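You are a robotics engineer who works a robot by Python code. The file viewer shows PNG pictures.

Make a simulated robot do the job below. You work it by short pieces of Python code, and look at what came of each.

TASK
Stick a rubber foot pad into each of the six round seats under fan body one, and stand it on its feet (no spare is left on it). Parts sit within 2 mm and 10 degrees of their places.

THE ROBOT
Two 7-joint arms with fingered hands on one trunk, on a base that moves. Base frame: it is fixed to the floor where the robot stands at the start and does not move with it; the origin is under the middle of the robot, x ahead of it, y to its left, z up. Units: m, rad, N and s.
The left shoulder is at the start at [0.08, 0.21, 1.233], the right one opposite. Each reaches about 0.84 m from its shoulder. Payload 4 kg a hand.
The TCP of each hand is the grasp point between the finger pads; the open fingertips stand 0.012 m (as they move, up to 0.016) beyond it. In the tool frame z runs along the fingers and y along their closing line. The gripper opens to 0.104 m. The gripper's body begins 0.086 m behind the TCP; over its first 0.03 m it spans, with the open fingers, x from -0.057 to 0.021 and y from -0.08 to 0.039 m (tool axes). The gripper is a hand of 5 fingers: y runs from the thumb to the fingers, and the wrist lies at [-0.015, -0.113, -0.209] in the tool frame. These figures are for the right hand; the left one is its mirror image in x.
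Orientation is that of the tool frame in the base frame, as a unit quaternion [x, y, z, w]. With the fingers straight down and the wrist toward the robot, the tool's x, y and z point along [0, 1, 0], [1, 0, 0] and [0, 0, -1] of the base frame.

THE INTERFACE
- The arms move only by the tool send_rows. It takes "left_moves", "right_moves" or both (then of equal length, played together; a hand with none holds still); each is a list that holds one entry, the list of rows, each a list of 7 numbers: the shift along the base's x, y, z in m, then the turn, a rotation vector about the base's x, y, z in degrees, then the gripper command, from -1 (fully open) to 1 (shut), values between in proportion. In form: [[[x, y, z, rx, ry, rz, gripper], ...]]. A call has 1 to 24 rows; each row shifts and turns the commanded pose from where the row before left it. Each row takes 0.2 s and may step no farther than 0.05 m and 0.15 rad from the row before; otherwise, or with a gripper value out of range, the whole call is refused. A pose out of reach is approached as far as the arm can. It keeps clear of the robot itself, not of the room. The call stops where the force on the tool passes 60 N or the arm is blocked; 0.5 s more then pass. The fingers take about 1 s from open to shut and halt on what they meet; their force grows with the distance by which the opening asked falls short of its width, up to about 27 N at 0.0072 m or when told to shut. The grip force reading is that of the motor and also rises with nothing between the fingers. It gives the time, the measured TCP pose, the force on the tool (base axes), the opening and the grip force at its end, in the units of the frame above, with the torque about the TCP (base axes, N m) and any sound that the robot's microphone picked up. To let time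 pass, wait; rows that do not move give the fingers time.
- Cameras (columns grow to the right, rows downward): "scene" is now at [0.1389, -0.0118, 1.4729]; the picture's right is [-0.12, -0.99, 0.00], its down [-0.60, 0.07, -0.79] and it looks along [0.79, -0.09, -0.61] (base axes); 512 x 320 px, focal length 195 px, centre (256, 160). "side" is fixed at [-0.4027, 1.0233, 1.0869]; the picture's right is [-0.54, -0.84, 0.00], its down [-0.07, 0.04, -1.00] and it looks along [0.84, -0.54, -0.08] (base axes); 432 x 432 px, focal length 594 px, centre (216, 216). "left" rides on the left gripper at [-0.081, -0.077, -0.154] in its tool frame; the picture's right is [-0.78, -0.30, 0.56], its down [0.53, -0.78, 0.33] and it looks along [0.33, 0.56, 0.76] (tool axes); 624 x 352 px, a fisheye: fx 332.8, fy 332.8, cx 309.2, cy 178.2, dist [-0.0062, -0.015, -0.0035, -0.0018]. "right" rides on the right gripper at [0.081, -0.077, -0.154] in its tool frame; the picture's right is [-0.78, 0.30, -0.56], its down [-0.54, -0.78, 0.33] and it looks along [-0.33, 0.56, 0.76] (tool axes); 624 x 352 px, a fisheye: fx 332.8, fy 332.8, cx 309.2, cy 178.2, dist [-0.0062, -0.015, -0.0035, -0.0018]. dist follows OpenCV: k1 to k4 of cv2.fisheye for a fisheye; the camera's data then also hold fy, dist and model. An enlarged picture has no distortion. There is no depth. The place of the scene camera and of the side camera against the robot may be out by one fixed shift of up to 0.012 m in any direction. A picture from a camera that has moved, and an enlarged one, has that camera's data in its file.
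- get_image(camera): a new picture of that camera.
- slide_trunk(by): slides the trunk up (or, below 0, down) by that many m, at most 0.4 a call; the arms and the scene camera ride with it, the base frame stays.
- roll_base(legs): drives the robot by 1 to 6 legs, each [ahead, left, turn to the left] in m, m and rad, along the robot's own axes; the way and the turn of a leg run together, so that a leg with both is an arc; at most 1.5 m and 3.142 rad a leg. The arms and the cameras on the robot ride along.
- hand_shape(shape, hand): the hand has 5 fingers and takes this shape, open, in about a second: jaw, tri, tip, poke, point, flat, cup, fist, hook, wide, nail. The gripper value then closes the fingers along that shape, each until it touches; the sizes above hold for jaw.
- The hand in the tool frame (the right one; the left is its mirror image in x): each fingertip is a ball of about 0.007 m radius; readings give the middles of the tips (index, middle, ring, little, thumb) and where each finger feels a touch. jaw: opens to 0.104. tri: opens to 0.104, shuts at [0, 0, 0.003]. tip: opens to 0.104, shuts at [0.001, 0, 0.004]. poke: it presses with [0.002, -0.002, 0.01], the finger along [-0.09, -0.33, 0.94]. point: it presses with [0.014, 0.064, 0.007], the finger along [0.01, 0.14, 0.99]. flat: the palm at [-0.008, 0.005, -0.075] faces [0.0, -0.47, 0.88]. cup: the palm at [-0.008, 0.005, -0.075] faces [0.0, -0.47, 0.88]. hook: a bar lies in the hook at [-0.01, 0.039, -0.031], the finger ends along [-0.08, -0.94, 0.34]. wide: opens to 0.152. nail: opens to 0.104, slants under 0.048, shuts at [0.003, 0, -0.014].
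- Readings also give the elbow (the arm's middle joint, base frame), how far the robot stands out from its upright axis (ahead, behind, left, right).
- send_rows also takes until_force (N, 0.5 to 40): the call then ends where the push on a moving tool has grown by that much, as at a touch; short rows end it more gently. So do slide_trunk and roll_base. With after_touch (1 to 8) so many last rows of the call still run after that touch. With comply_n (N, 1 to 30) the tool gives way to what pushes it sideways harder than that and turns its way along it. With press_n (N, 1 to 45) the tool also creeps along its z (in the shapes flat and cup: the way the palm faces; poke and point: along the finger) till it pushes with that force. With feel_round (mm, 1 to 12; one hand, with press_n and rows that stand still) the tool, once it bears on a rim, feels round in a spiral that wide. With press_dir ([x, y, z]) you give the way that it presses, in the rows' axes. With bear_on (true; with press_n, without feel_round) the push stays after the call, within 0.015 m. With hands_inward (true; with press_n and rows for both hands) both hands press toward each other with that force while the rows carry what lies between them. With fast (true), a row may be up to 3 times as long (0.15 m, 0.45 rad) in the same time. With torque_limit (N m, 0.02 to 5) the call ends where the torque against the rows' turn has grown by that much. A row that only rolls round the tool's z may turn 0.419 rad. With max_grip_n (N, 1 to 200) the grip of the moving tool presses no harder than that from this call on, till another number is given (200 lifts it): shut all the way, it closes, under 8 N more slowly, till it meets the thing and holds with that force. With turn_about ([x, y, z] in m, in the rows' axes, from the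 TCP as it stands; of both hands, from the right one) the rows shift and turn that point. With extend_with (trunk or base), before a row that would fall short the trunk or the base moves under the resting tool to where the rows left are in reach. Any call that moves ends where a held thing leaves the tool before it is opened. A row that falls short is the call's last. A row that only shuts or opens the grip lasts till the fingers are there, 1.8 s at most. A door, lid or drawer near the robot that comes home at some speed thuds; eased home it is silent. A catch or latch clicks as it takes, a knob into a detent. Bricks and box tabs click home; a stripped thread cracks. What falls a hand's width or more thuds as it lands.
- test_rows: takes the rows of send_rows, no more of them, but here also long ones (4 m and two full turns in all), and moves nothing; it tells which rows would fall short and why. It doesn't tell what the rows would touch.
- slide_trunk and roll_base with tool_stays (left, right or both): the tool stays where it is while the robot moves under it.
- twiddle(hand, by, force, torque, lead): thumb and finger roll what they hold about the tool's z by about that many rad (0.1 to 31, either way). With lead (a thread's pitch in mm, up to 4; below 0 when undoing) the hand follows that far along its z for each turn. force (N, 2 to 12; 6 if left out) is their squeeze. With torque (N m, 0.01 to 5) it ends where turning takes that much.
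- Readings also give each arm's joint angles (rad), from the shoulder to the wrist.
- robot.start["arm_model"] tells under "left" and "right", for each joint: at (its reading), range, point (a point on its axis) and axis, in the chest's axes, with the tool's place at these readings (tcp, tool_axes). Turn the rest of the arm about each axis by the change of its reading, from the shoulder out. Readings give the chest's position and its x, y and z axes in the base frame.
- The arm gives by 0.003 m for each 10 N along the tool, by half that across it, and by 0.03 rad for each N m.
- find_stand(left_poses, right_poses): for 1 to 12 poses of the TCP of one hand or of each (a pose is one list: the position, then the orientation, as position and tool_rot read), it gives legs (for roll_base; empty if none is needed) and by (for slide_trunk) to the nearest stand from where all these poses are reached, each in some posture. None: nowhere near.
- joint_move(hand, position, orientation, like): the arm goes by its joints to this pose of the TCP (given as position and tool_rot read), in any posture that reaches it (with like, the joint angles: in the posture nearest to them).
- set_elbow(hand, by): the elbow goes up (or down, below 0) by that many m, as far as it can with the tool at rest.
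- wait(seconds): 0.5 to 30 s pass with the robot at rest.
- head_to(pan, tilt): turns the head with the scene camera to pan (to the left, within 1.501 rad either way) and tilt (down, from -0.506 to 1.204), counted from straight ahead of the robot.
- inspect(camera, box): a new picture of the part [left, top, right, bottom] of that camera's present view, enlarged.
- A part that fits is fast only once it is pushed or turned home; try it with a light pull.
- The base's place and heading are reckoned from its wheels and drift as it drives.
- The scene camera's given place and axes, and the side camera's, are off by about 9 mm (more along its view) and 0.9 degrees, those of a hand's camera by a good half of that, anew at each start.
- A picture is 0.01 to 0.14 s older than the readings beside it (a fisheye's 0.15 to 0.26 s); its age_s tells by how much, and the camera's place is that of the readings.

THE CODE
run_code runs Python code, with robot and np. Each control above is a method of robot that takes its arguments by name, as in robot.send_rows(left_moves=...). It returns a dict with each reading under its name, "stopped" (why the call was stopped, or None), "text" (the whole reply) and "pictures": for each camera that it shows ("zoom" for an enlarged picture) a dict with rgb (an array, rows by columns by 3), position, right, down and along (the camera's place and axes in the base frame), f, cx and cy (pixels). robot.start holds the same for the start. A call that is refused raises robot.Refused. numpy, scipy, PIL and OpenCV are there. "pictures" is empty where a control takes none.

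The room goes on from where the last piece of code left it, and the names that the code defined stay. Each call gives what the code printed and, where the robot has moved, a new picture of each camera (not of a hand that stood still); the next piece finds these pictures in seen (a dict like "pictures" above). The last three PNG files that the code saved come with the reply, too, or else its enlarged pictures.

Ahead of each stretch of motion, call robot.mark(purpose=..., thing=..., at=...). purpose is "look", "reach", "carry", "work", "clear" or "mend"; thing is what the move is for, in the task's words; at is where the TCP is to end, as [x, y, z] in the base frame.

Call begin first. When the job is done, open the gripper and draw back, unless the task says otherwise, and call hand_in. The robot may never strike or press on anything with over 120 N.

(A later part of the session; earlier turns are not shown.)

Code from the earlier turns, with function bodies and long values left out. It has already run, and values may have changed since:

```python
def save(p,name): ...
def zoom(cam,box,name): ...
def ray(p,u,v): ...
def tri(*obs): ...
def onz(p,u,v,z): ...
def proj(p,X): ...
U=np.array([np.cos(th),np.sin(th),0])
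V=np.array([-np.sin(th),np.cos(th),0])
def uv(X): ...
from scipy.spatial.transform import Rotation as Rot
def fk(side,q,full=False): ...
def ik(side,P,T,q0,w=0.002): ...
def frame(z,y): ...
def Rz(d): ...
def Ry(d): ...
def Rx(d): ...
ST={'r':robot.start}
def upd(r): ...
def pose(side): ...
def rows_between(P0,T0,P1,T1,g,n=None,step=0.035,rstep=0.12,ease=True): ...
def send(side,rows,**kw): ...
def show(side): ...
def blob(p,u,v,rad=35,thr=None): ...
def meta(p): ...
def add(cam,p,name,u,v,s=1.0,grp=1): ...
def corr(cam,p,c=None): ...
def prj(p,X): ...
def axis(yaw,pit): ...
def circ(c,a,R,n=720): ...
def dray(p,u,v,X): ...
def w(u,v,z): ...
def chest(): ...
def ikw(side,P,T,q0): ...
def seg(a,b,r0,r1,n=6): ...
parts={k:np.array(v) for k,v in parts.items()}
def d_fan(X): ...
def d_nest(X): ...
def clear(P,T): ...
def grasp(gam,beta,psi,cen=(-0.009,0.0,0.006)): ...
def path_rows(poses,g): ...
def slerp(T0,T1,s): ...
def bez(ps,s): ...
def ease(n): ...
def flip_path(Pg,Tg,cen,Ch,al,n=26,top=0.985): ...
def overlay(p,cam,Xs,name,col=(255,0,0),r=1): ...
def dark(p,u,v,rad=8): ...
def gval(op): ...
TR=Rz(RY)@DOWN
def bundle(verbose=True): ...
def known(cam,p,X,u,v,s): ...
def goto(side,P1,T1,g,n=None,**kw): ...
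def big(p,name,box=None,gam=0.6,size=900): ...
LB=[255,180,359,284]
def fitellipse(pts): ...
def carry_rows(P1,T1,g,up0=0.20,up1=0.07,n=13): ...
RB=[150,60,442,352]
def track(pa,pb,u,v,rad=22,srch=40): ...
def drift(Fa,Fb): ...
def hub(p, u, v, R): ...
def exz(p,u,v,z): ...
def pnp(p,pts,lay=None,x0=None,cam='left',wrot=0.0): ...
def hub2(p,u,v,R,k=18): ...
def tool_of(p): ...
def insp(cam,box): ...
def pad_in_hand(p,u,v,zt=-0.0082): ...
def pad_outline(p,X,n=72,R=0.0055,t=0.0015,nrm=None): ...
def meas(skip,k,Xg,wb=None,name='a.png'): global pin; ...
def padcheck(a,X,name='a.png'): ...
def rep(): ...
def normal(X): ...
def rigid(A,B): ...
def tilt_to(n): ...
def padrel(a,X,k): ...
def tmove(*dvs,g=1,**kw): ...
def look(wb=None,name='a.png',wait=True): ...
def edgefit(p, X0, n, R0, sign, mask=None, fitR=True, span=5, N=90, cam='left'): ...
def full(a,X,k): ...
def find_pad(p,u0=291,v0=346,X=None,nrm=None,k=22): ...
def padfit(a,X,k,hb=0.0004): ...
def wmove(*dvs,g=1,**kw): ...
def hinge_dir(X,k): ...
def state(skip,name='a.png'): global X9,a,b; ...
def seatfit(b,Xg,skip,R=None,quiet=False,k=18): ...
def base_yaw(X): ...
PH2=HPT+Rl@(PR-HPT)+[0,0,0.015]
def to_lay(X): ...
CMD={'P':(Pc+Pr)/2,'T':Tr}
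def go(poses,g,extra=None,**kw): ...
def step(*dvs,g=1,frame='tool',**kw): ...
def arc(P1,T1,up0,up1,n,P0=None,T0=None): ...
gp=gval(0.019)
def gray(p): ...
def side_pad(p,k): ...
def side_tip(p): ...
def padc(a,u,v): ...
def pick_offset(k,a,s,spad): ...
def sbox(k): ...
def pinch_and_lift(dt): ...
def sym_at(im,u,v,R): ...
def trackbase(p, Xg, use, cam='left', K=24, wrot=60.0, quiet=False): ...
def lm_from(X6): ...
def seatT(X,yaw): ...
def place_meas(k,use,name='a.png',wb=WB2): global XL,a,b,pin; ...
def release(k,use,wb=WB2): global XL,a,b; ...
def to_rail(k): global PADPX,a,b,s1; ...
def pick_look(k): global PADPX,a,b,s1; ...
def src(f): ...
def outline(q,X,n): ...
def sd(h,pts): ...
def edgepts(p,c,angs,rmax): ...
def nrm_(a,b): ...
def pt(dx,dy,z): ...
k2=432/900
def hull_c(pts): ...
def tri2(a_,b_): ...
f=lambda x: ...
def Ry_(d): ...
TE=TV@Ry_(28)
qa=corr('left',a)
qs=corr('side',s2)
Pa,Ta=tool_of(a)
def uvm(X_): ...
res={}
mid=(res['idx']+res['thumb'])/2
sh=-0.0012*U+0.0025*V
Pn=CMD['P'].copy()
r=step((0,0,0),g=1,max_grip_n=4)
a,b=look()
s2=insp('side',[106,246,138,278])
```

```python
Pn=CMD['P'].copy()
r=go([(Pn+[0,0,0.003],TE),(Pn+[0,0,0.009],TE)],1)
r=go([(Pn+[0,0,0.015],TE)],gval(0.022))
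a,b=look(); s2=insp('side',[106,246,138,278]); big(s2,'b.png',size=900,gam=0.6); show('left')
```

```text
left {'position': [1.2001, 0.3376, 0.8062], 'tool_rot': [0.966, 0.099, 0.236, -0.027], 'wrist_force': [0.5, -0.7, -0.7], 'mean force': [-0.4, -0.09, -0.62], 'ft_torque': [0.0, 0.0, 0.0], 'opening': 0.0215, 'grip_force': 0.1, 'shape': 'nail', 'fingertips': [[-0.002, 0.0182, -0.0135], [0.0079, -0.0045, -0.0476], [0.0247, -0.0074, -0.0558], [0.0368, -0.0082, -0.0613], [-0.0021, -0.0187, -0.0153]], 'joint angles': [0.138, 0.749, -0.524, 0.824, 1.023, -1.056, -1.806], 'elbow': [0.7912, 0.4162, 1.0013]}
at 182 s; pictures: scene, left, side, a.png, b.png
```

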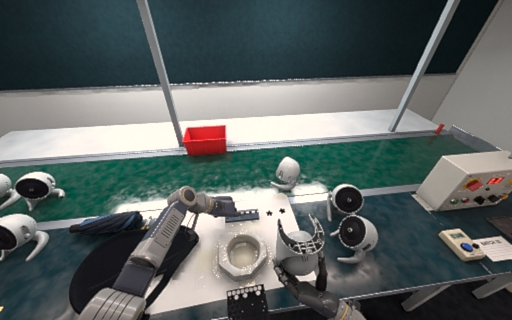

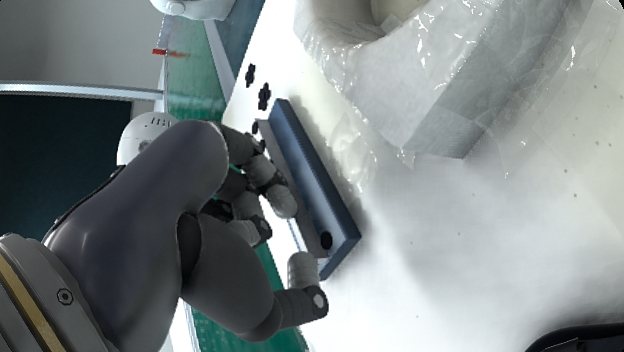

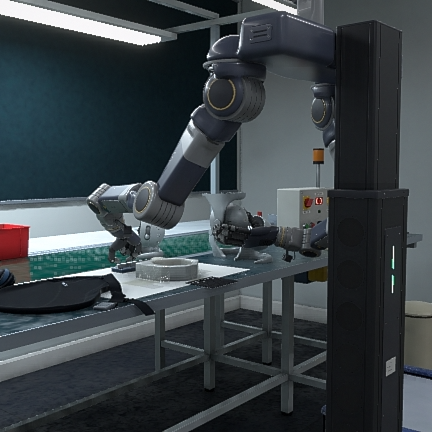

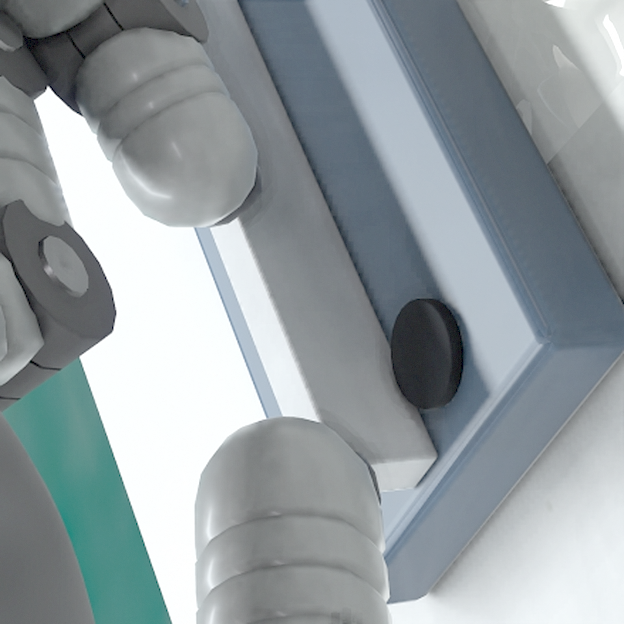

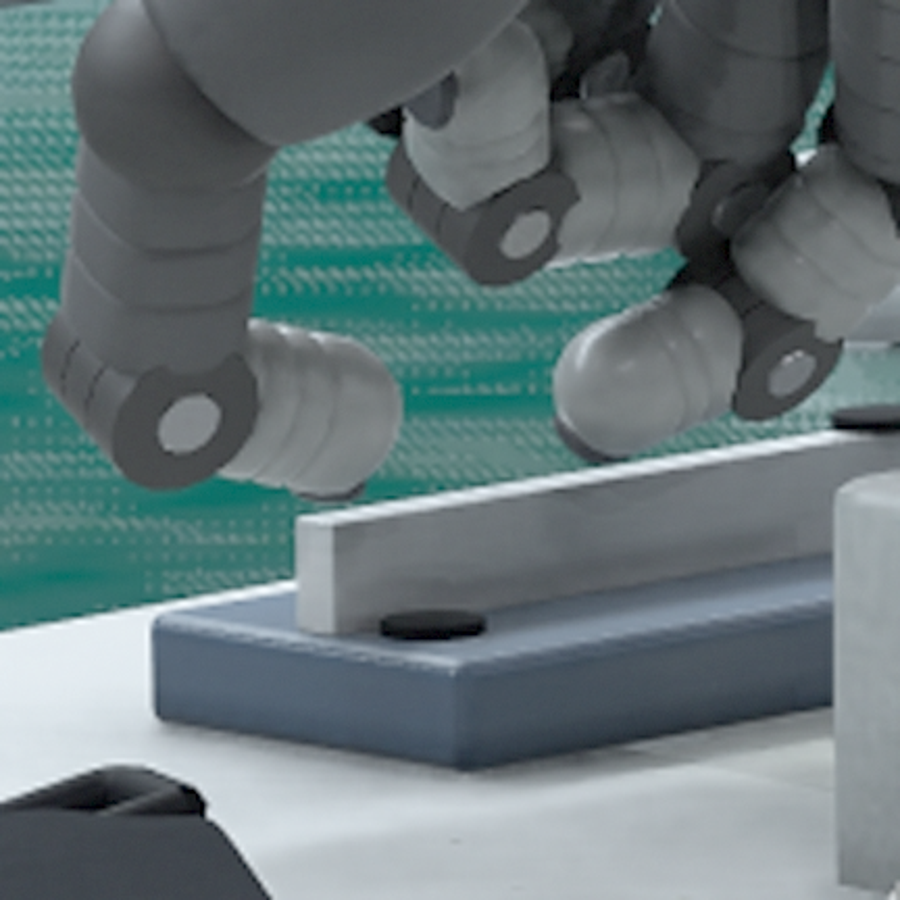

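```python
qa=corr('left',a); qs=corr('side',s2); Pa,Ta=tool_of(a)
Xf,e=tri2(ray(qa,427,353),ray(qs,*(np.array([433,625])*k2))); Xr,e2=tri2(ray(qa,436,458),ray(qs,*(np.array([333,635])*k2)))
print('pad',uvm(Xf),'rib foot',uvm(Xr),'diff',uvm(Xf-Xr),e,e2)
zb=Xr[2]
A_=onz(qa,436,458,zb); B_=onz(qa,427,353,zb+0.00075); C_=onz(qa,238,0,zb); print(uvm(A_),uvm(B_-A_),uvm(C_-A_))
TV=Rot.from_euler('z',-91,degrees=True).as_matrix()@TR@Ry_(2)
PN=np.array([-3.0,-0.3,-7.0])/1000   # middle between the nails in the tool frame
tgt=Xf-0.0015*U-0.0052*V; tgt[2]=zb+0.013
P1=tgt-TV@PN-(Pa-CMD['P']); print(uvm(P1),uvm(CMD['P']))
ps=arc(P1,TV,np.array([0,0,0.002]),np.array([0,0,0.003]),5)
print(robot.test_rows(left_moves=[path_rows([(CMD['P'],CMD['T'])]+ps,gp)])['text'])
```

```text
pad [1243.1  -46.1  793.8] rib foot [1248.9  -37.4  793.5] diff [-5.8 -8.7  0.3] [np.float64(0.0009042982052225251), np.float64(0.0009042982052225377)] [np.float64(0.000991771957709217), np.float64(0.0009917719577093212)]
[1250.   -37.   793.5] [-6.6 -8.3  0.8] [ -0.2 -65.3   0. ]
[1246.9  -53.   799.1] [1246.7  -50.7  806. ]
every row is in reach
left fingertips at the last pose, as now bent (base frame): [[1.203, 0.317, 0.813], [1.205, 0.34, 0.848], [1.22, 0.348, 0.857], [1.231, 0.352, 0.863], [1.192, 0.352, 0.815]]
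at 182 s; pictures: scene, side
```

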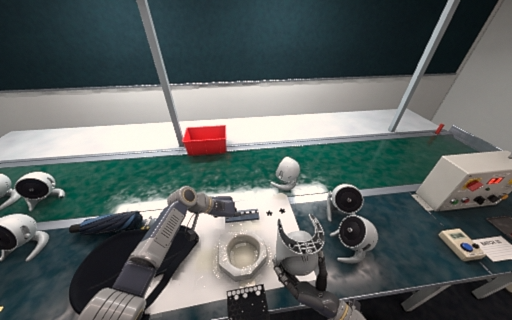

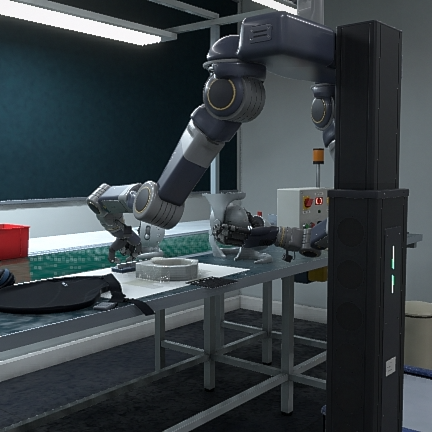

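```python
TV=Rot.from_euler('z',-90,degrees=True).as_matrix()@TR@Ry_(1)
tgt=Xf-0.0030*U; tgt[2]=zb+0.0135
P1=tgt-TV@PN-(Pa-CMD['P'])
robot.mark(purpose='mend',thing='rubber foot pad',at=[float(x) for x in P1-[0,0,0.0135]])
ps=arc(P1,TV,np.array([0,0,0.002]),np.array([0,0,0.003]),5)
g15=gval(0.015)
r=go(ps,g15); print(r['stopped'])
a,b=look(); s2=insp('side',[106,246,138,278]); big(s2,'b.png',size=900,gam=0.6); show('left')
```

```text
None
left {'position': [1.1964, 0.3385, 0.8011], 'tool_rot': [0.988, 0.153, 0.02, -0.004], 'wrist_force': [0.0, -0.1, 0.2], 'mean force': [0.03, 0.16, 0.03], 'ft_torque': [0.03, 0.01, 0.01], 'opening': 0.0164, 'grip_force': 0.1, 'shape': 'nail', 'fingertips': [[-0.0032, 0.0142, -0.0141], [0.0079, -0.0045, -0.0476], [0.0247, -0.0074, -0.0558], [0.0368, -0.0082, -0.0613], [-0.0023, -0.0164, -0.0155]], 'joint angles': [-0.061, 1.15, -0.45, 0.094, 1.121, -1.211, -1.724], 'elbow': [0.882, 0.3986, 1.0923]}
at 185 s; pictures: scene, left, side, a.png, b.png
```

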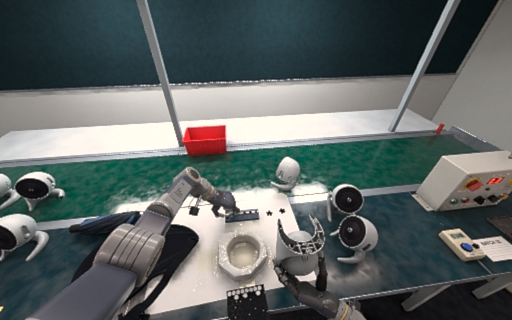

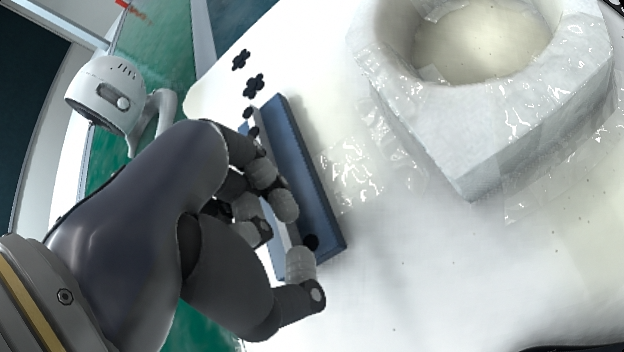

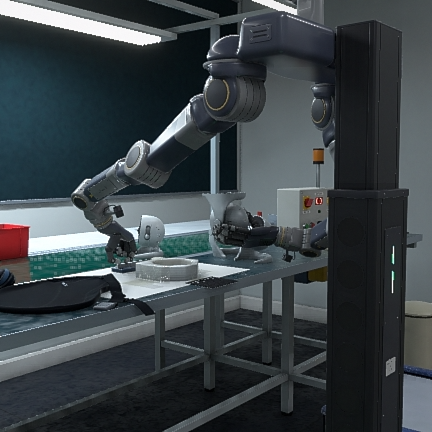

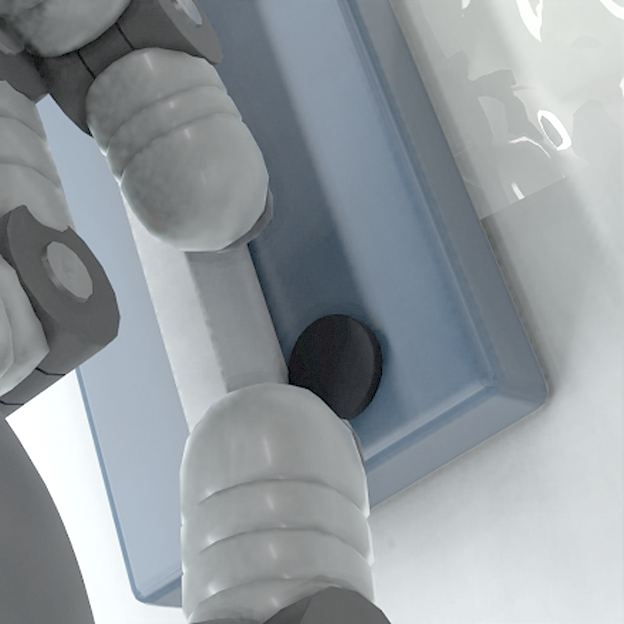

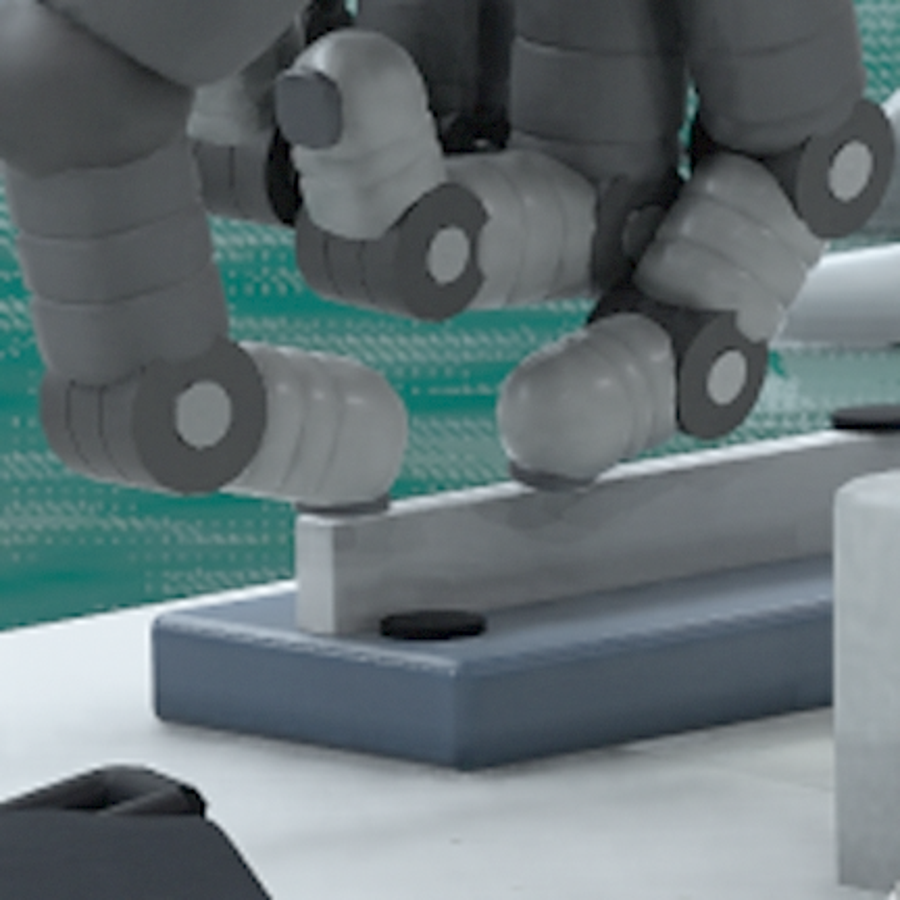

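```python
Pa,Ta=tool_of(a); qa=corr('left',a)
print('pad',(pad_in_hand(a,336,366,0.0064)*1000).round(1),'rib foot',[(pad_in_hand(a,u_,v_,0.0072)*1000).round(1) for u_,v_ in [(250,250),(289,372)]],'rib top near',[(pad_in_hand(a,u_,v_,-0.0048)*1000).round(1) for u_,v_ in [(186,252),(227,390)]])
print('nail corners',[(pad_in_hand(a,u_,v_,-0.0072)*1000).round(1) for u_,v_ in [(268,225),(232,249),(352,424)]])
print('ball',[(pad_in_hand(a,u_,v_,zz)*1000).round(1) for u_,v_,zz in [(195,178,-0.0141),(273,474,-0.0155)]])
print(np.degrees(Rot.from_matrix(TV.T@Ta).as_rotvec()), Pa-CMD['P'])
rows=[[0,0,-0.005,0,0,0,g15]]*3+[[0,0,-0.002,0,0,0,g15]]
print(robot.test_rows(left_moves=[rows])['text']); print(ST['r'].get('chest_position'), [k for k in ST['r'] if 'chest' in k]); print(pose('right')[0],PH2)
```

```text
pad [ 1.3 -1.7  6.4] rib foot [array([ 7.4, 15.8,  7.2]), array([7.3, 0.8, 7.2])] rib top near [array([ 7.9, 12.7, -4.8]), array([ 7.7, -3.3, -4.8])]
nail corners [array([-3.7,  8.7, -7.2]), array([ 1.1,  8.6, -7.2]), array([ -5.7, -14.1,  -7.2])]
ball [array([ -1.3,  13.5, -14.1]), array([ -1.1, -18.2, -15.5])]
[-0.0394  1.1185  0.4268] [-0.0049 -0.0007  0.0013]
left hand would fall short: row 3 (row 3: joint 4 at its end (1 is at the shoulder); short by 0.006 m and 0.0 rad; the last pose is in reach with the trunk moved by -0.05 m; with extend_with the robot looks for a place from which the rows are in reach)
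left fingertips at the last pose, as now bent (base frame): [[1.197, 0.323, 0.798], [1.201, 0.344, 0.833], [1.216, 0.352, 0.842], [1.226, 0.357, 0.848], [1.189, 0.353, 0.799]]
None ['chest position', 'chest axes']
[1.0309 0.0636 0.9344] [1.0315 0.0636 0.9364]
at 185 s; pictures: scene, side
```

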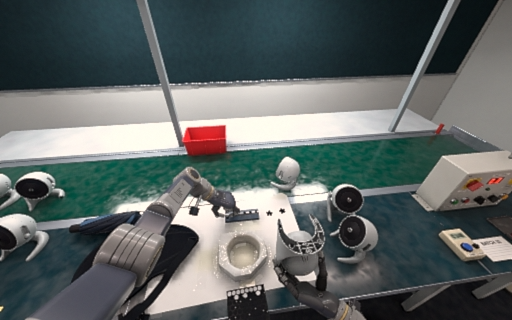

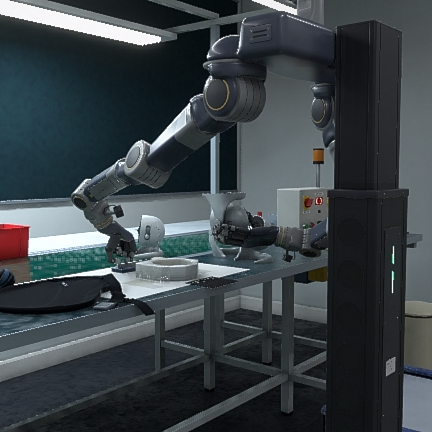

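```python
r=ST['r']; print(r['chest position']); show('right'); print(uv(np.array(r['right_elbow'])), uv(np.array(r['left_elbow'])))
Pr,Tr=pose('right'); print('wrist R',uv(Pr+Tr@np.array([-0.015,-0.113,-0.209])))
Wl=CMD['P']+TV@np.array([0.015,-0.113,-0.209]); print('wrist L',uv(Wl))
print(robot.find_stand(left_poses=[list(CMD['P']-[0,0,0.017])+list(Rot.from_matrix(TV).as_quat())],right_poses=[list(Pr)+list(Rot.from_matrix(Tr).as_quat())]))
```

```text
[0.616, 0.1007, 1.2322]
right {'position': [1.0309, 0.0636, 0.9344], 'tool_rot': [-0.237, 0.374, -0.066, 0.894], 'wrist_force': [-0.3, 1.1, -2.9], 'mean force': [0.18, 0.02, -3.08], 'ft_torque': [0.01, 0.0, -0.03], 'opening': 0.1007, 'grip_force': 27.3, 'shape': 'wide', 'fingertips': [[0.0071, 0.0662, -0.0016], [-0.0098, 0.0622, 0.0032], [-0.029, 0.0639, -0.0017], [-0.0438, 0.0575, -0.0195], [0.0037, -0.0526, 0.0032]], 'touch': [[0.0081, 0.0636, -0.0004], [-0.0096, 0.0598, 0.0019], [-0.0273, 0.0599, -0.0033], None, [0.0039, -0.0471, -0.0023]], 'joint angles': [0.445, -0.466, 0.061, 1.623, 1.941, -1.332, 1.789], 'elbow': [0.5996, -0.0547, 0.9738]}
[ 0.553 -0.237  0.974] [0.962 0.107 1.092]
wrist R [ 0.804 -0.376  0.87 ]
wrist L [1.257 0.065 1.009]
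{'stopped': None, 'text': 'legs: [[0.15, 0.0, 0.0]]\nby: 0.0', 'legs': [[0.15, 0.0, 0.0]], 'by': 0.0, 'pictures': {}}
at 185 s; pictures: scene, side
```

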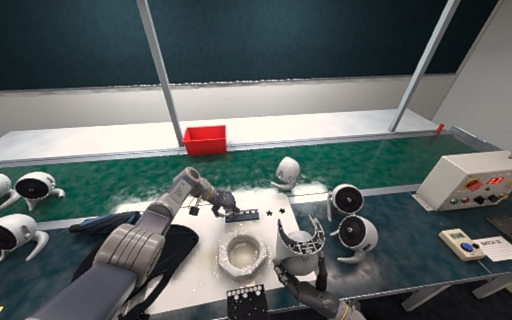

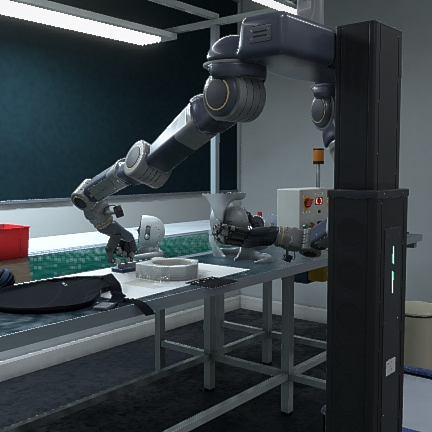

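```python
Pr0,Tr0=pose('right'); Fa=insp('right',RB)
r=upd(robot.slide_trunk(by=-0.06,tool_stays='both')); print(r['stopped'])
a,b=look(); s2=insp('side',[106,246,138,278]); big(s2,'b.png',size=900,gam=0.6); show('left'); show('right'); print(ST['r']['chest position'])
Pa,Ta=tool_of(a); print(np.degrees(Rot.from_matrix(TV.T@Ta).as_rotvec()), Pa-CMD['P'])
print('pad',(pad_in_hand(a,*padc(a,336,366),0.0064)*1000).round(1))
```

```text
None
left {'position': [1.1964, 0.3385, 0.8012], 'tool_rot': [0.988, 0.153, 0.02, -0.004], 'wrist_force': [-0.4, -0.6, 0.5], 'mean force': [-0.09, 0.25, -0.39], 'ft_torque': [0.0, -0.03, 0.0], 'opening': 0.0164, 'grip_force': 0.1, 'shape': 'nail', 'fingertips': [[-0.0032, 0.0142, -0.0141], [0.0079, -0.0045, -0.0476], [0.0247, -0.0074, -0.0558], [0.0368, -0.0082, -0.0613], [-0.0023, -0.0164, -0.0155]], 'joint angles': [-0.047, 1.138, -0.499, 0.141, 1.155, -1.225, -1.696], 'elbow': [0.8789, 0.4012, 1.0859]}
right {'position': [1.0308, 0.0636, 0.9344], 'tool_rot': [-0.237, 0.374, -0.065, 0.894], 'wrist_force': [0.3, 0.1, -3.5], 'mean force': [0.22, 0.22, -3.02], 'ft_torque': [-0.03, -0.01, -0.01], 'opening': 0.1007, 'grip_force': 26.9, 'shape': 'wide', 'fingertips': [[0.0071, 0.0662, -0.0016], [-0.0098, 0.0622, 0.0032], [-0.029, 0.0639, -0.0017], [-0.0438, 0.0575, -0.0195], [0.0037, -0.0526, 0.0032]], 'touch': [[0.0081, 0.0619, -0.0015], [-0.0101, 0.0608, 0.0015], [-0.0263, 0.06, -0.0025], None, [0.004, -0.0475, -0.0019]], 'joint angles': [0.443, -0.471, 0.061, 1.642, 1.939, -1.326, 1.801], 'elbow': [0.5973, -0.0533, 0.9687]}
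[0.6139, 0.1006, 1.2284]
[-0.0468  1.1104  0.4467] [-0.0049 -0.0008  0.0014]
pad [ 0.8 -1.3  6.4]
at 186 s; pictures: scene, side, a.png, b.png
```

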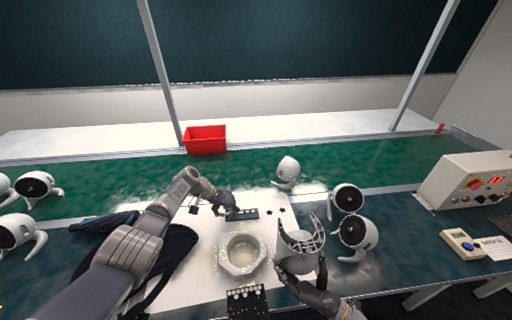

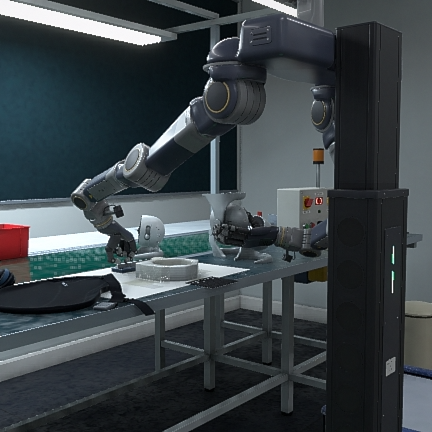

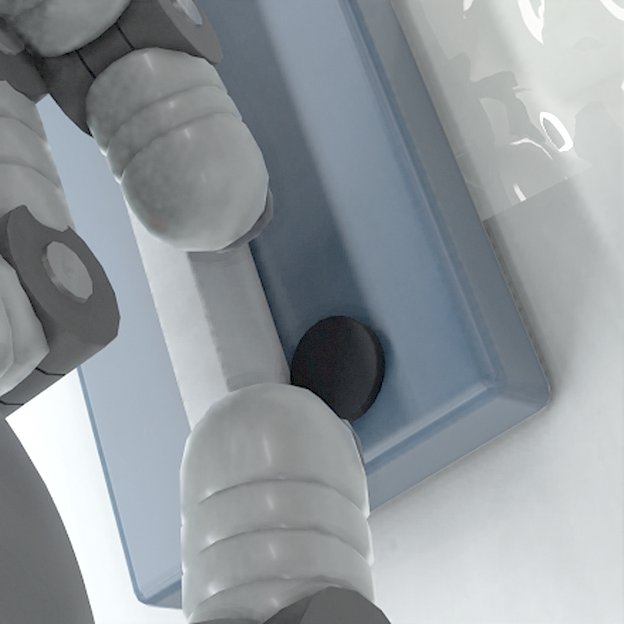

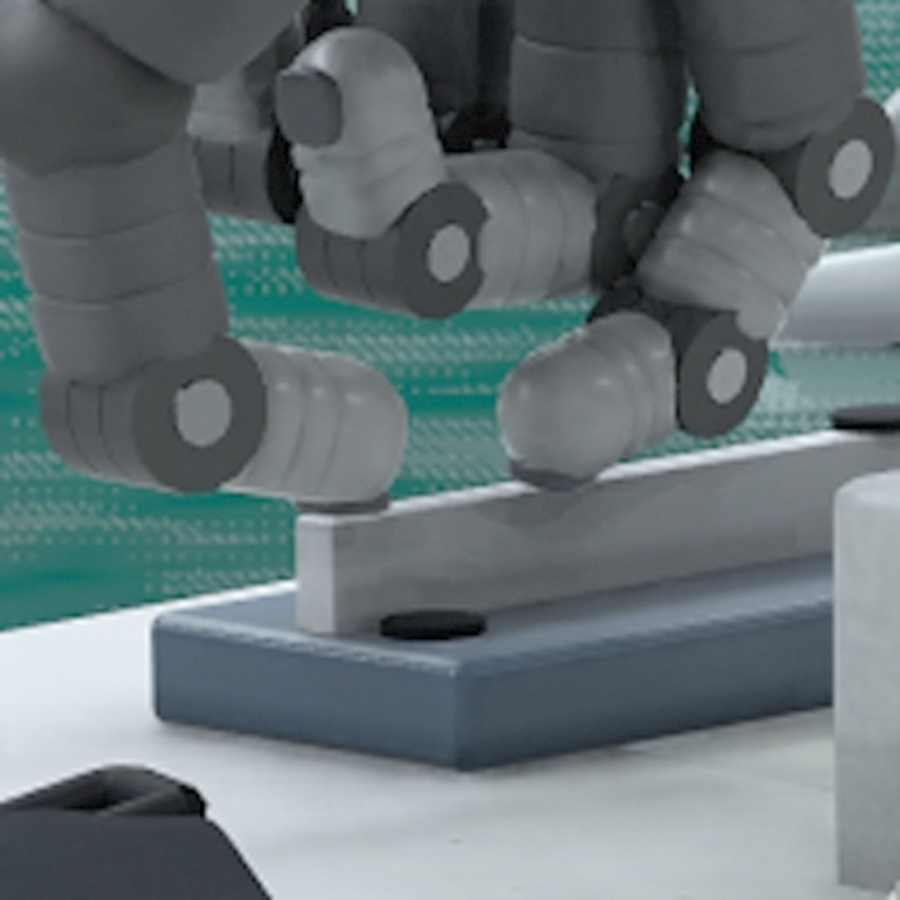

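```python
print(r['text'][:1500])
```

```text
clock: 185.7
left_position: [1.1964, 0.3384, 0.8014]
left_tool_rot: [0.988, 0.152, 0.02, -0.004]
left_wrist_force: [0.7, -0.4, 0.3]
left_ft_torque: [0.01, 0.01, -0.02]
left_opening: 0.0164
left_grip_force: 0.0
left_shape: nail
left_fingertips: [[-0.0032, 0.0142, -0.0141], [0.0079, -0.0045, -0.0476], [0.0247, -0.0074, -0.0558], [0.0368, -0.0082, -0.0613], [-0.0023, -0.0164, -0.0155]]
left_joint angles: [-0.047, 1.138, -0.499, 0.143, 1.155, -1.225, -1.695]
left_elbow: [0.8789, 0.4012, 1.0859]
right_position: [1.0309, 0.0637, 0.9346]
right_tool_rot: [-0.237, 0.374, -0.066, 0.894]
right_wrist_force: [0.4, 0.2, -3.9]
right_ft_torque: [-0.02, 0.01, -0.03]
right_opening: 0.1007
right_grip_force: 26.2
right_shape: wide
right_fingertips: [[0.0071, 0.0662, -0.0016], [-0.0098, 0.0622, 0.0032], [-0.029, 0.0639, -0.0017], [-0.0438, 0.0575, -0.0195], [0.0037, -0.0526, 0.0032]]
right_touch: [[0.0076, 0.0621, -0.0009], [-0.0101, 0.0605, 0.0021], [-0.0273, 0.0595, -0.0038], -, [0.0038, -0.0466, -0.0019]]
right_joint angles: [0.443, -0.471, 0.061, 1.644, 1.939, -1.326, 1.803]
right_elbow: [0.5973, -0.0533, 0.9687]
right hand out of reach, approached as far as the arm can: row 1
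trunk travel left (down, up): [-0.603, 0.237]
robot x, y, heading: [0.6124, 0.0977, 0.311]
stands out: [0.688, 0.27, 0.277, 0.341]
chest position: [0.6139, 0.1007, 1.2283]
chest axes: [[0.9528, 0.3036, -0.0025], [-0.3036, 0.9528, 0.0001], [0.0024, 0.0006, 1.0]]
head pan, tilt: [-0.115, 0.653]
at 186 s; pictures: none, as the robot has not moved
```

```python
Pr,Tr=pose('right')
print('cam',uv(Pr+Tr@np.array([0.081,-0.077,-0.154])))
for k,v_ in parts.items(): print(k,v_)
cs=np.array([[x,y,z_] for x in (-0.058,0.024) for y in (-0.092,0.094) for z_ in (-0.129,0.0)])
print([uv(Pr+Tr@c) for c in cs])
s4=insp('side',[200,180,340,290]); big(s4,'a.png',size=900,gam=0.7)
```

```text
cam [ 0.911 -0.386  0.826]
thumb [[ 0.     -0.084  -0.015   0.008 ]
 [ 0.0004 -0.0802 -0.0174  0.0084]
 [ 0.0008 -0.0764 -0.0198  0.0088]
 [ 0.0012 -0.0726 -0.0222  0.0092]
 [ 0.0016 -0.0688 -0.0246  0.0096]
 [ 0.002  -0.065  -0.027   0.01  ]
 [ 0.002  -0.065  -0.027   0.01  ]
 [ 0.0024 -0.062  -0.033   0.0102]
 [ 0.0028 -0.059  -0.039   0.0104]
 [ 0.0032 -0.056  -0.045   0.0106]
 [ 0.0036 -0.053  -0.051   0.0108]
 [ 0.004  -0.05   -0.057   0.011 ]
 [ 0.004  -0.05   -0.057   0.012 ]
 [ 0.0048 -0.0456 -0.0642  0.0128]
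 [ 0.0056 -0.0412 -0.0714  0.0136]
 [ 0.0064 -0.0368 -0.0786  0.0144]
 [ 0.0072 -0.0324 -0.0858  0.0152]
 [ 0.008  -0.028  -0.093   0.016 ]]
index [[ 0.0067  0.0815 -0.0145  0.007 ]
 [ 0.0067  0.0813 -0.0213  0.008 ]
 [ 0.0067  0.081  -0.028   0.009 ]
 [ 0.0067  0.081  -0.028   0.009 ]
 [ 0.0067  0.0767 -0.0349  0.009 ]
 [ 0.0067  0.0723 -0.0417  0.009 ]
 [ 0.0067  0.068  -0.0486  0.009 ]
 [ 0.0067  0.068  -0.0486  0.009 ]
 [ 0.0074  0.0598 -0.0549  0.0092]
 [ 0.008   0.0516 -0.0612  0.0094]
 [ 0.0087  0.0434 -0.0674  0.0096]
 [ 0.0093  0.0352 -0.0737  0.0098]
 [ 0.01    0.027  -0.08    0.01  ]]
middle [[-0.0113  0.0835 -0.0125  0.007 ]
 [-0.0113  0.0833 -0.0193  0.008 ]
 [-0.0113  0.083  -0.026   0.009 ]
 [-0.0113  0.083  -0.026   0.009 ]
 [-0.0113  0.0787 -0.0331  0.009 ]
 [-0.0113  0.0743 -0.0401  0.009 ]
 [-0.0113  0.07   -0.0472  0.009 ]
 [-0.0113  0.07   -0.0472  0.009 ]
 [-0.011   0.0618 -0.0536  0.0092]
 [-0.0108  0.0536 -0.0601  0.0094]
 [-0.0105  0.0454 -0.0665  0.0096]
 [-0.0103  0.0372 -0.073   0.0098]
 [-0.01    0.029  -0.0794  0.01  ]]
ring [[-0.028   0.0835 -0.0165  0.007 ]
 [-0.028   0.0833 -0.0232  0.008 ]
 [-0.028   0.083  -0.03    0.009 ]
 [-0.028   0.083  -0.03    0.009 ]
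 [-0.028   0.0787 -0.0367  0.009 ]
 [-0.028   0.0743 -0.0433  0.009 ]
 [-0.028   0.07   -0.05    0.009 ]
 [-0.028   0.07   -0.05    0.009 ]
 [-0.0284  0.0618 -0.0561  0.0092]
 [-0.0288  0.0536 -0.0622  0.0094]
 [-0.0292  0.0454 -0.0684  0.0096]
 [-0.0296  0.0372 -0.0745  0.0098]
 [-0.03    0.029  -0.0806  0.01  ]]
little [[-0.045   0.0765 -0.0345  0.007 ]
 [-0.045   0.0762 -0.0413  0.008 ]
 [-0.045   0.076  -0.048   0.009 ]
 [-0.045   0.076  -0.048   0.009 ]
 [-0.045   0.0717 -0.0529  0.009 ]
 [-0.045   0.0673 -0.0577  0.009 ]
 [-0.045   0.063  -0.0626  0.009 ]
 [-0.045   0.063  -0.0626  0.009 ]
 [-0.0456  0.0548 -0.0673  0.0092]
 [-0.0462  0.0466 -0.072   0.0094]
 [-0.0468  0.0384 -0.0766  0.0096]
 [-0.0474  0.0302 -0.0813  0.0098]
 [-0.048   0.022  -0.086   0.01  ]]
palm [[ 0.006   0.02   -0.088   0.016 ]
 [ 0.0043  0.009  -0.0948  0.018 ]
 [ 0.0026 -0.002  -0.1016  0.02  ]
 [ 0.001  -0.013  -0.1084  0.022 ]
 [-0.0007 -0.024  -0.1152  0.024 ]
 [-0.0024 -0.035  -0.122   0.026 ]
 [-0.016   0.02   -0.088   0.016 ]
 [-0.0159  0.009  -0.0948  0.018 ]
 [-0.0158 -0.002  -0.1016  0.02  ]
 [-0.0158 -0.013  -0.1084  0.022 ]
 [-0.0157 -0.024  -0.1152  0.024 ]
 [-0.0156 -0.035  -0.122   0.026 ]
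 [-0.042   0.02   -0.088   0.016 ]
 [-0.0398  0.009  -0.0948  0.018 ]
 [-0.0377 -0.002  -0.1016  0.02  ]
 [-0.0355 -0.013  -0.1084  0.022 ]
 [-0.0334 -0.024  -0.1152  0.024 ]
 [-0.0312 -0.035  -0.122   0.026 ]]
wrist [[-0.015  -0.045  -0.125   0.04  ]
 [-0.015  -0.0586 -0.1418  0.042 ]
 [-0.015  -0.0722 -0.1586  0.044 ]
 [-0.015  -0.0858 -0.1754  0.046 ]
 [-0.015  -0.0994 -0.1922  0.048 ]
 [-0.015  -0.113  -0.209   0.05  ]]
cam [[ 0.081 -0.077 -0.16   0.028]]
[array([ 0.846, -0.326,  0.937]), array([ 0.946, -0.308,  1.015]), array([ 0.885, -0.167,  0.849]), array([ 0.986, -0.149,  0.927]), array([ 0.894, -0.367,  0.884]), array([ 0.994, -0.349,  0.963]), array([ 0.933, -0.208,  0.796]), array([ 1.034, -0.19 ,  0.875])]
at 186 s; pictures: a.png
```

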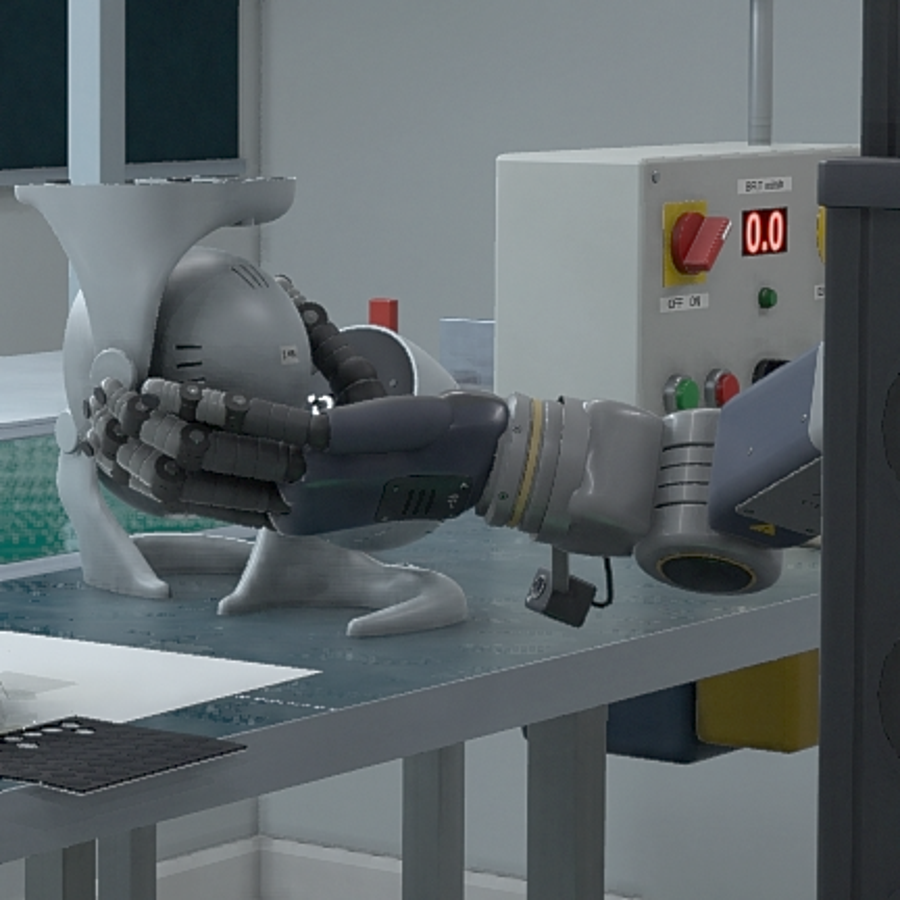

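```python
r=upd(robot.slide_trunk(by=-0.022,tool_stays='left')); print(r['stopped'],[l for l in r['text'].split('\n') if 'reach' in l])
a,b=look(); s2=insp('side',[106,246,138,278]); big(s2,'b.png',size=900,gam=0.6); show('left'); print(pose('right')[0],ST['r']['right_wrist_force'],ST['r']['chest position'])
Pa,Ta=tool_of(a); print(np.degrees(Rot.from_matrix(TV.T@Ta).as_rotvec()), Pa-CMD['P'])
rows=[[0,0,-0.005,0,0,0,g15]]*3+[[0,0,-0.001,0,0,0,g15]]
print(robot.test_rows(left_moves=[rows])['text'])
```

```text
None []
left {'position': [1.1946, 0.3391, 0.8014], 'tool_rot': [0.988, 0.153, 0.02, -0.004], 'wrist_force': [-0.6, 0.2, 0.1], 'mean force': [0.04, -0.39, 0.26], 'ft_torque': [0.02, -0.02, 0.02], 'opening': 0.0164, 'grip_force': 0.1, 'shape': 'nail', 'fingertips': [[-0.0032, 0.0142, -0.0141], [0.0079, -0.0045, -0.0476], [0.0247, -0.0074, -0.0558], [0.0368, -0.0082, -0.0613], [-0.0023, -0.0164, -0.0155]], 'joint angles': [-0.01, 1.107, -0.508, 0.286, 1.124, -1.281, -1.606], 'elbow': [0.8682, 0.4098, 1.0597]}
[1.0308 0.0644 0.9132] [-0.5, -0.1, -3.7] [0.6147, 0.1003, 1.2076]
[-0.0431  1.1351  0.4296] [-0.0052 -0.0009  0.0016]
every row is in reach
left fingertips at the last pose, as now bent (base frame): [[1.197, 0.324, 0.799], [1.201, 0.345, 0.834], [1.216, 0.352, 0.842], [1.227, 0.357, 0.849], [1.189, 0.353, 0.8]]
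at 188 s; pictures: scene, right, side, a.png, b.png
```

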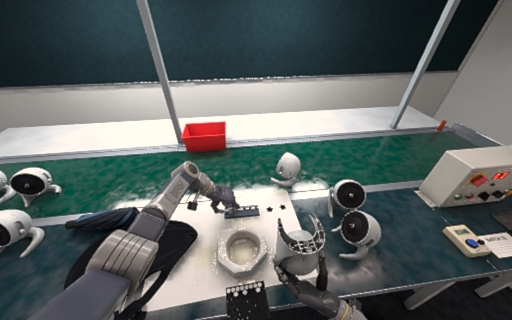

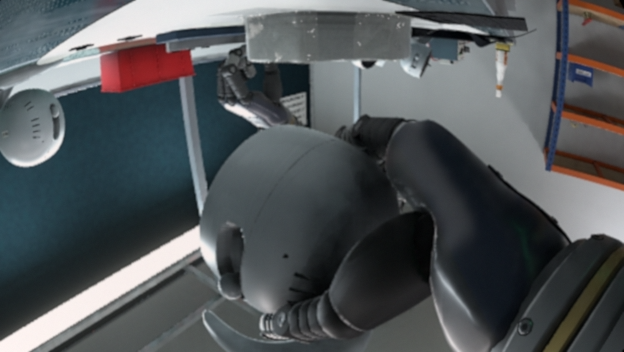

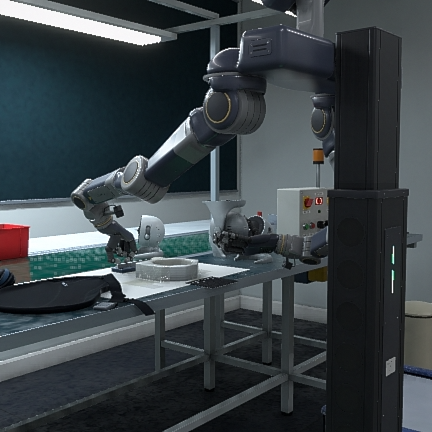

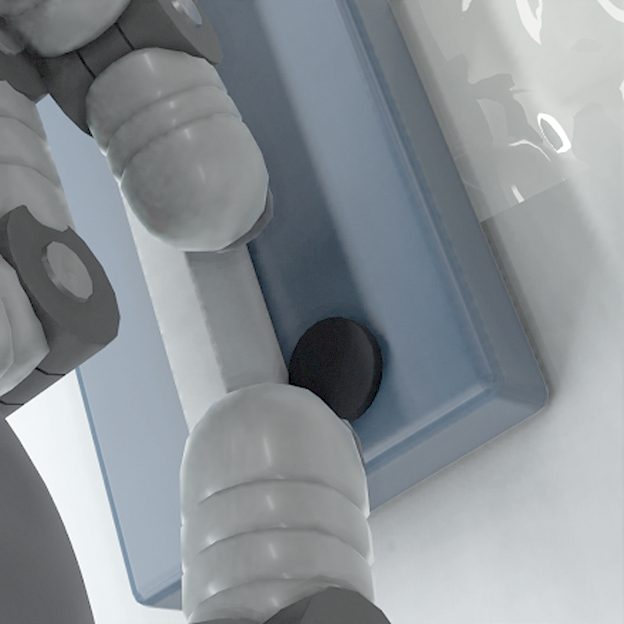

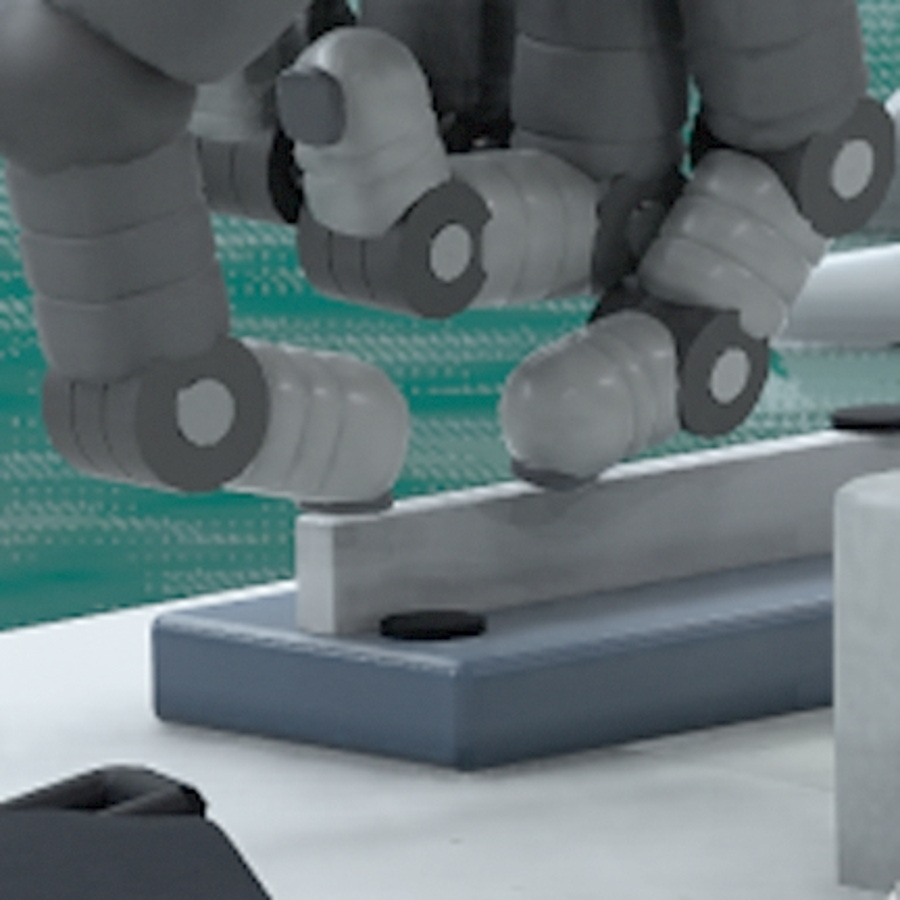

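```python
CMD['P']=Pa+np.array([0.0015,0.0003,-0.001]); CMD['T']=Ta.copy()
T1_=Ta@Ry_(-1.5); Pn=CMD['P'].copy()+0.0007*U
zs=[4,8,11,12.5,13.5,14.3,15.0]
r=go([(Pn+[0,0,-z_/1000],T1_) for z_ in zs],g15,until_force=1.5); print(r['stopped'],r['left_wrist_force'],r.get('left_touch'))
a,b=look(); s2=insp('side',[106,246,138,278]); big(s2,'b.png',size=900,gam=0.6); show('left')
```

```text
None [-0.5, -1.1, 0.7] None
left {'position': [1.1965, 0.3381, 0.7862], 'tool_rot': [0.988, 0.152, 0.006, -0.003], 'wrist_force': [-0.5, 0.1, -0.6], 'mean force': [-0.2, -0.12, 0.29], 'ft_torque': [-0.02, 0.0, -0.02], 'opening': 0.0164, 'grip_force': 0.1, 'shape': 'nail', 'fingertips': [[-0.0032, 0.0142, -0.0141], [0.0079, -0.0045, -0.0476], [0.0247, -0.0074, -0.0558], [0.0368, -0.0082, -0.0613], [-0.0023, -0.0164, -0.0155]], 'joint angles': [-0.077, 1.201, -0.476, 0.03, 1.154, -1.232, -1.723], 'elbow': [0.8886, 0.3958, 1.0808]}
at 190 s; pictures: scene, left, side, a.png, b.png
```

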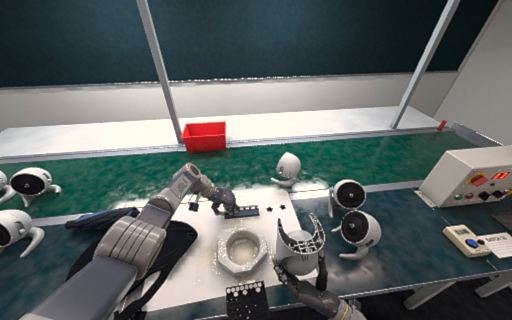

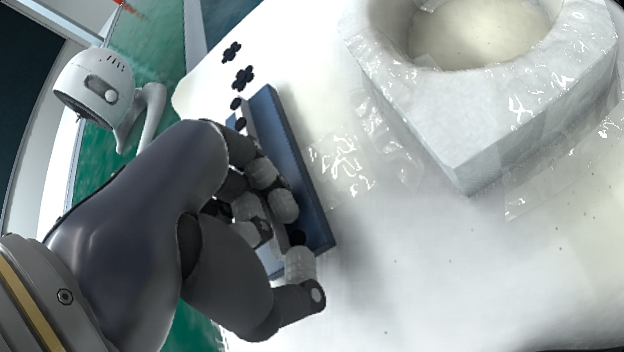

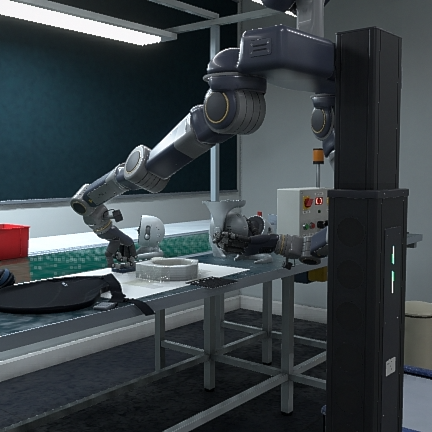

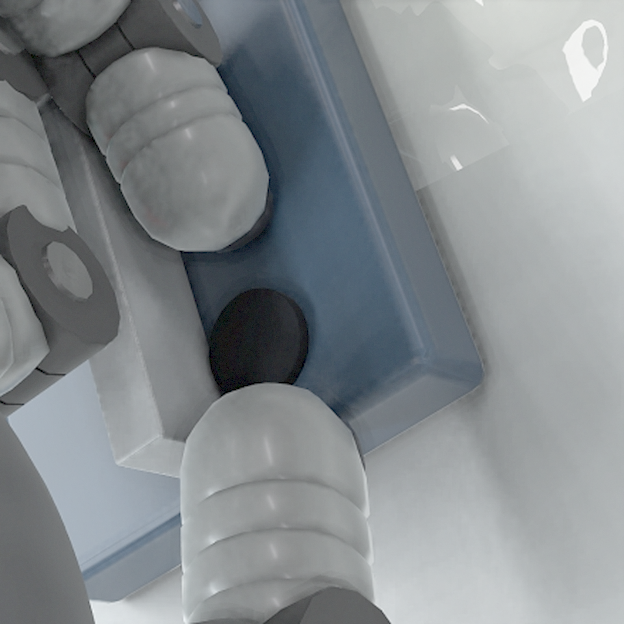

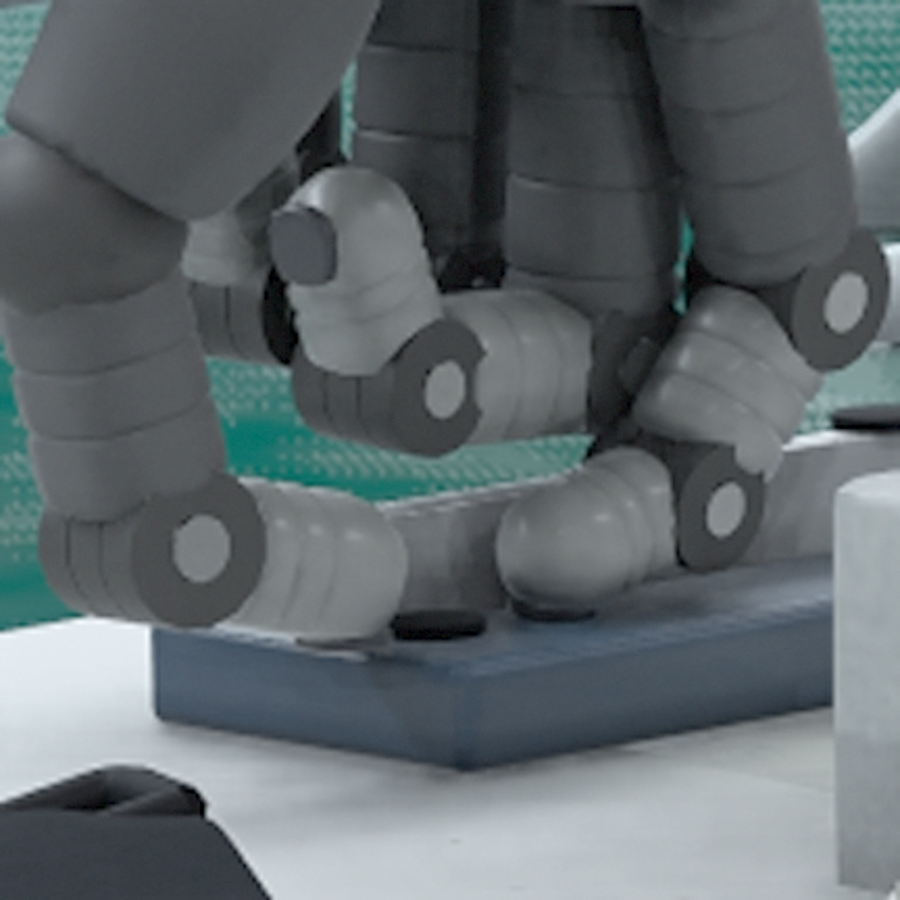

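```python
T2_=CMD['T']@Ry_(0.8); Pn=CMD['P'].copy()
r=go([(Pn-0.002*V,T2_),(Pn-0.005*V,T2_)],g15,until_force=2.0); print(r['stopped'],r['left_wrist_force'],r.get('left_touch'),r['left_joint angles'])
r=send('left',[[0,0,0,0,0,0,g15]]*4,press_n=3); print(r['stopped'],[l for l in r['text'].split('\n') if 'reach' in l or 'press' in l]); show('left')
a=insp('left',LB); big(a,'a.png',size=624); s2=insp('side',[106,246,138,278]); big(s2,'b.png',size=900,gam=0.6)
```

```text
None [0.1, 0.5, 0.4] [[-0.006, 0.0175, -0.0076], None, None, None, None] [-0.065, 1.162, -0.483, 0.112, 1.143, -1.232, -1.688]
None []
left {'position': [1.198, 0.3325, 0.7854], 'tool_rot': [0.988, 0.152, 0.013, -0.002], 'wrist_force': [-1.3, -0.5, 4.2], 'mean force': [-0.14, -0.33, 3.0], 'ft_torque': [-0.05, 0.03, 0.0], 'opening': 0.0154, 'grip_force': 0.1, 'shape': 'nail', 'fingertips': [[-0.0024, 0.0139, -0.0141], [0.0079, -0.0045, -0.0476], [0.0247, -0.0074, -0.0558], [0.0368, -0.0082, -0.0613], [-0.0023, -0.0164, -0.0155]], 'touch': [[-0.0056, 0.0139, -0.0067], None, None, None, None], 'joint angles': [-0.07, 1.171, -0.478, 0.089, 1.148, -1.227, -1.702], 'elbow': [0.883, 0.3989, 1.076]}
at 192 s; pictures: scene, left, side, a.png, b.png
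```

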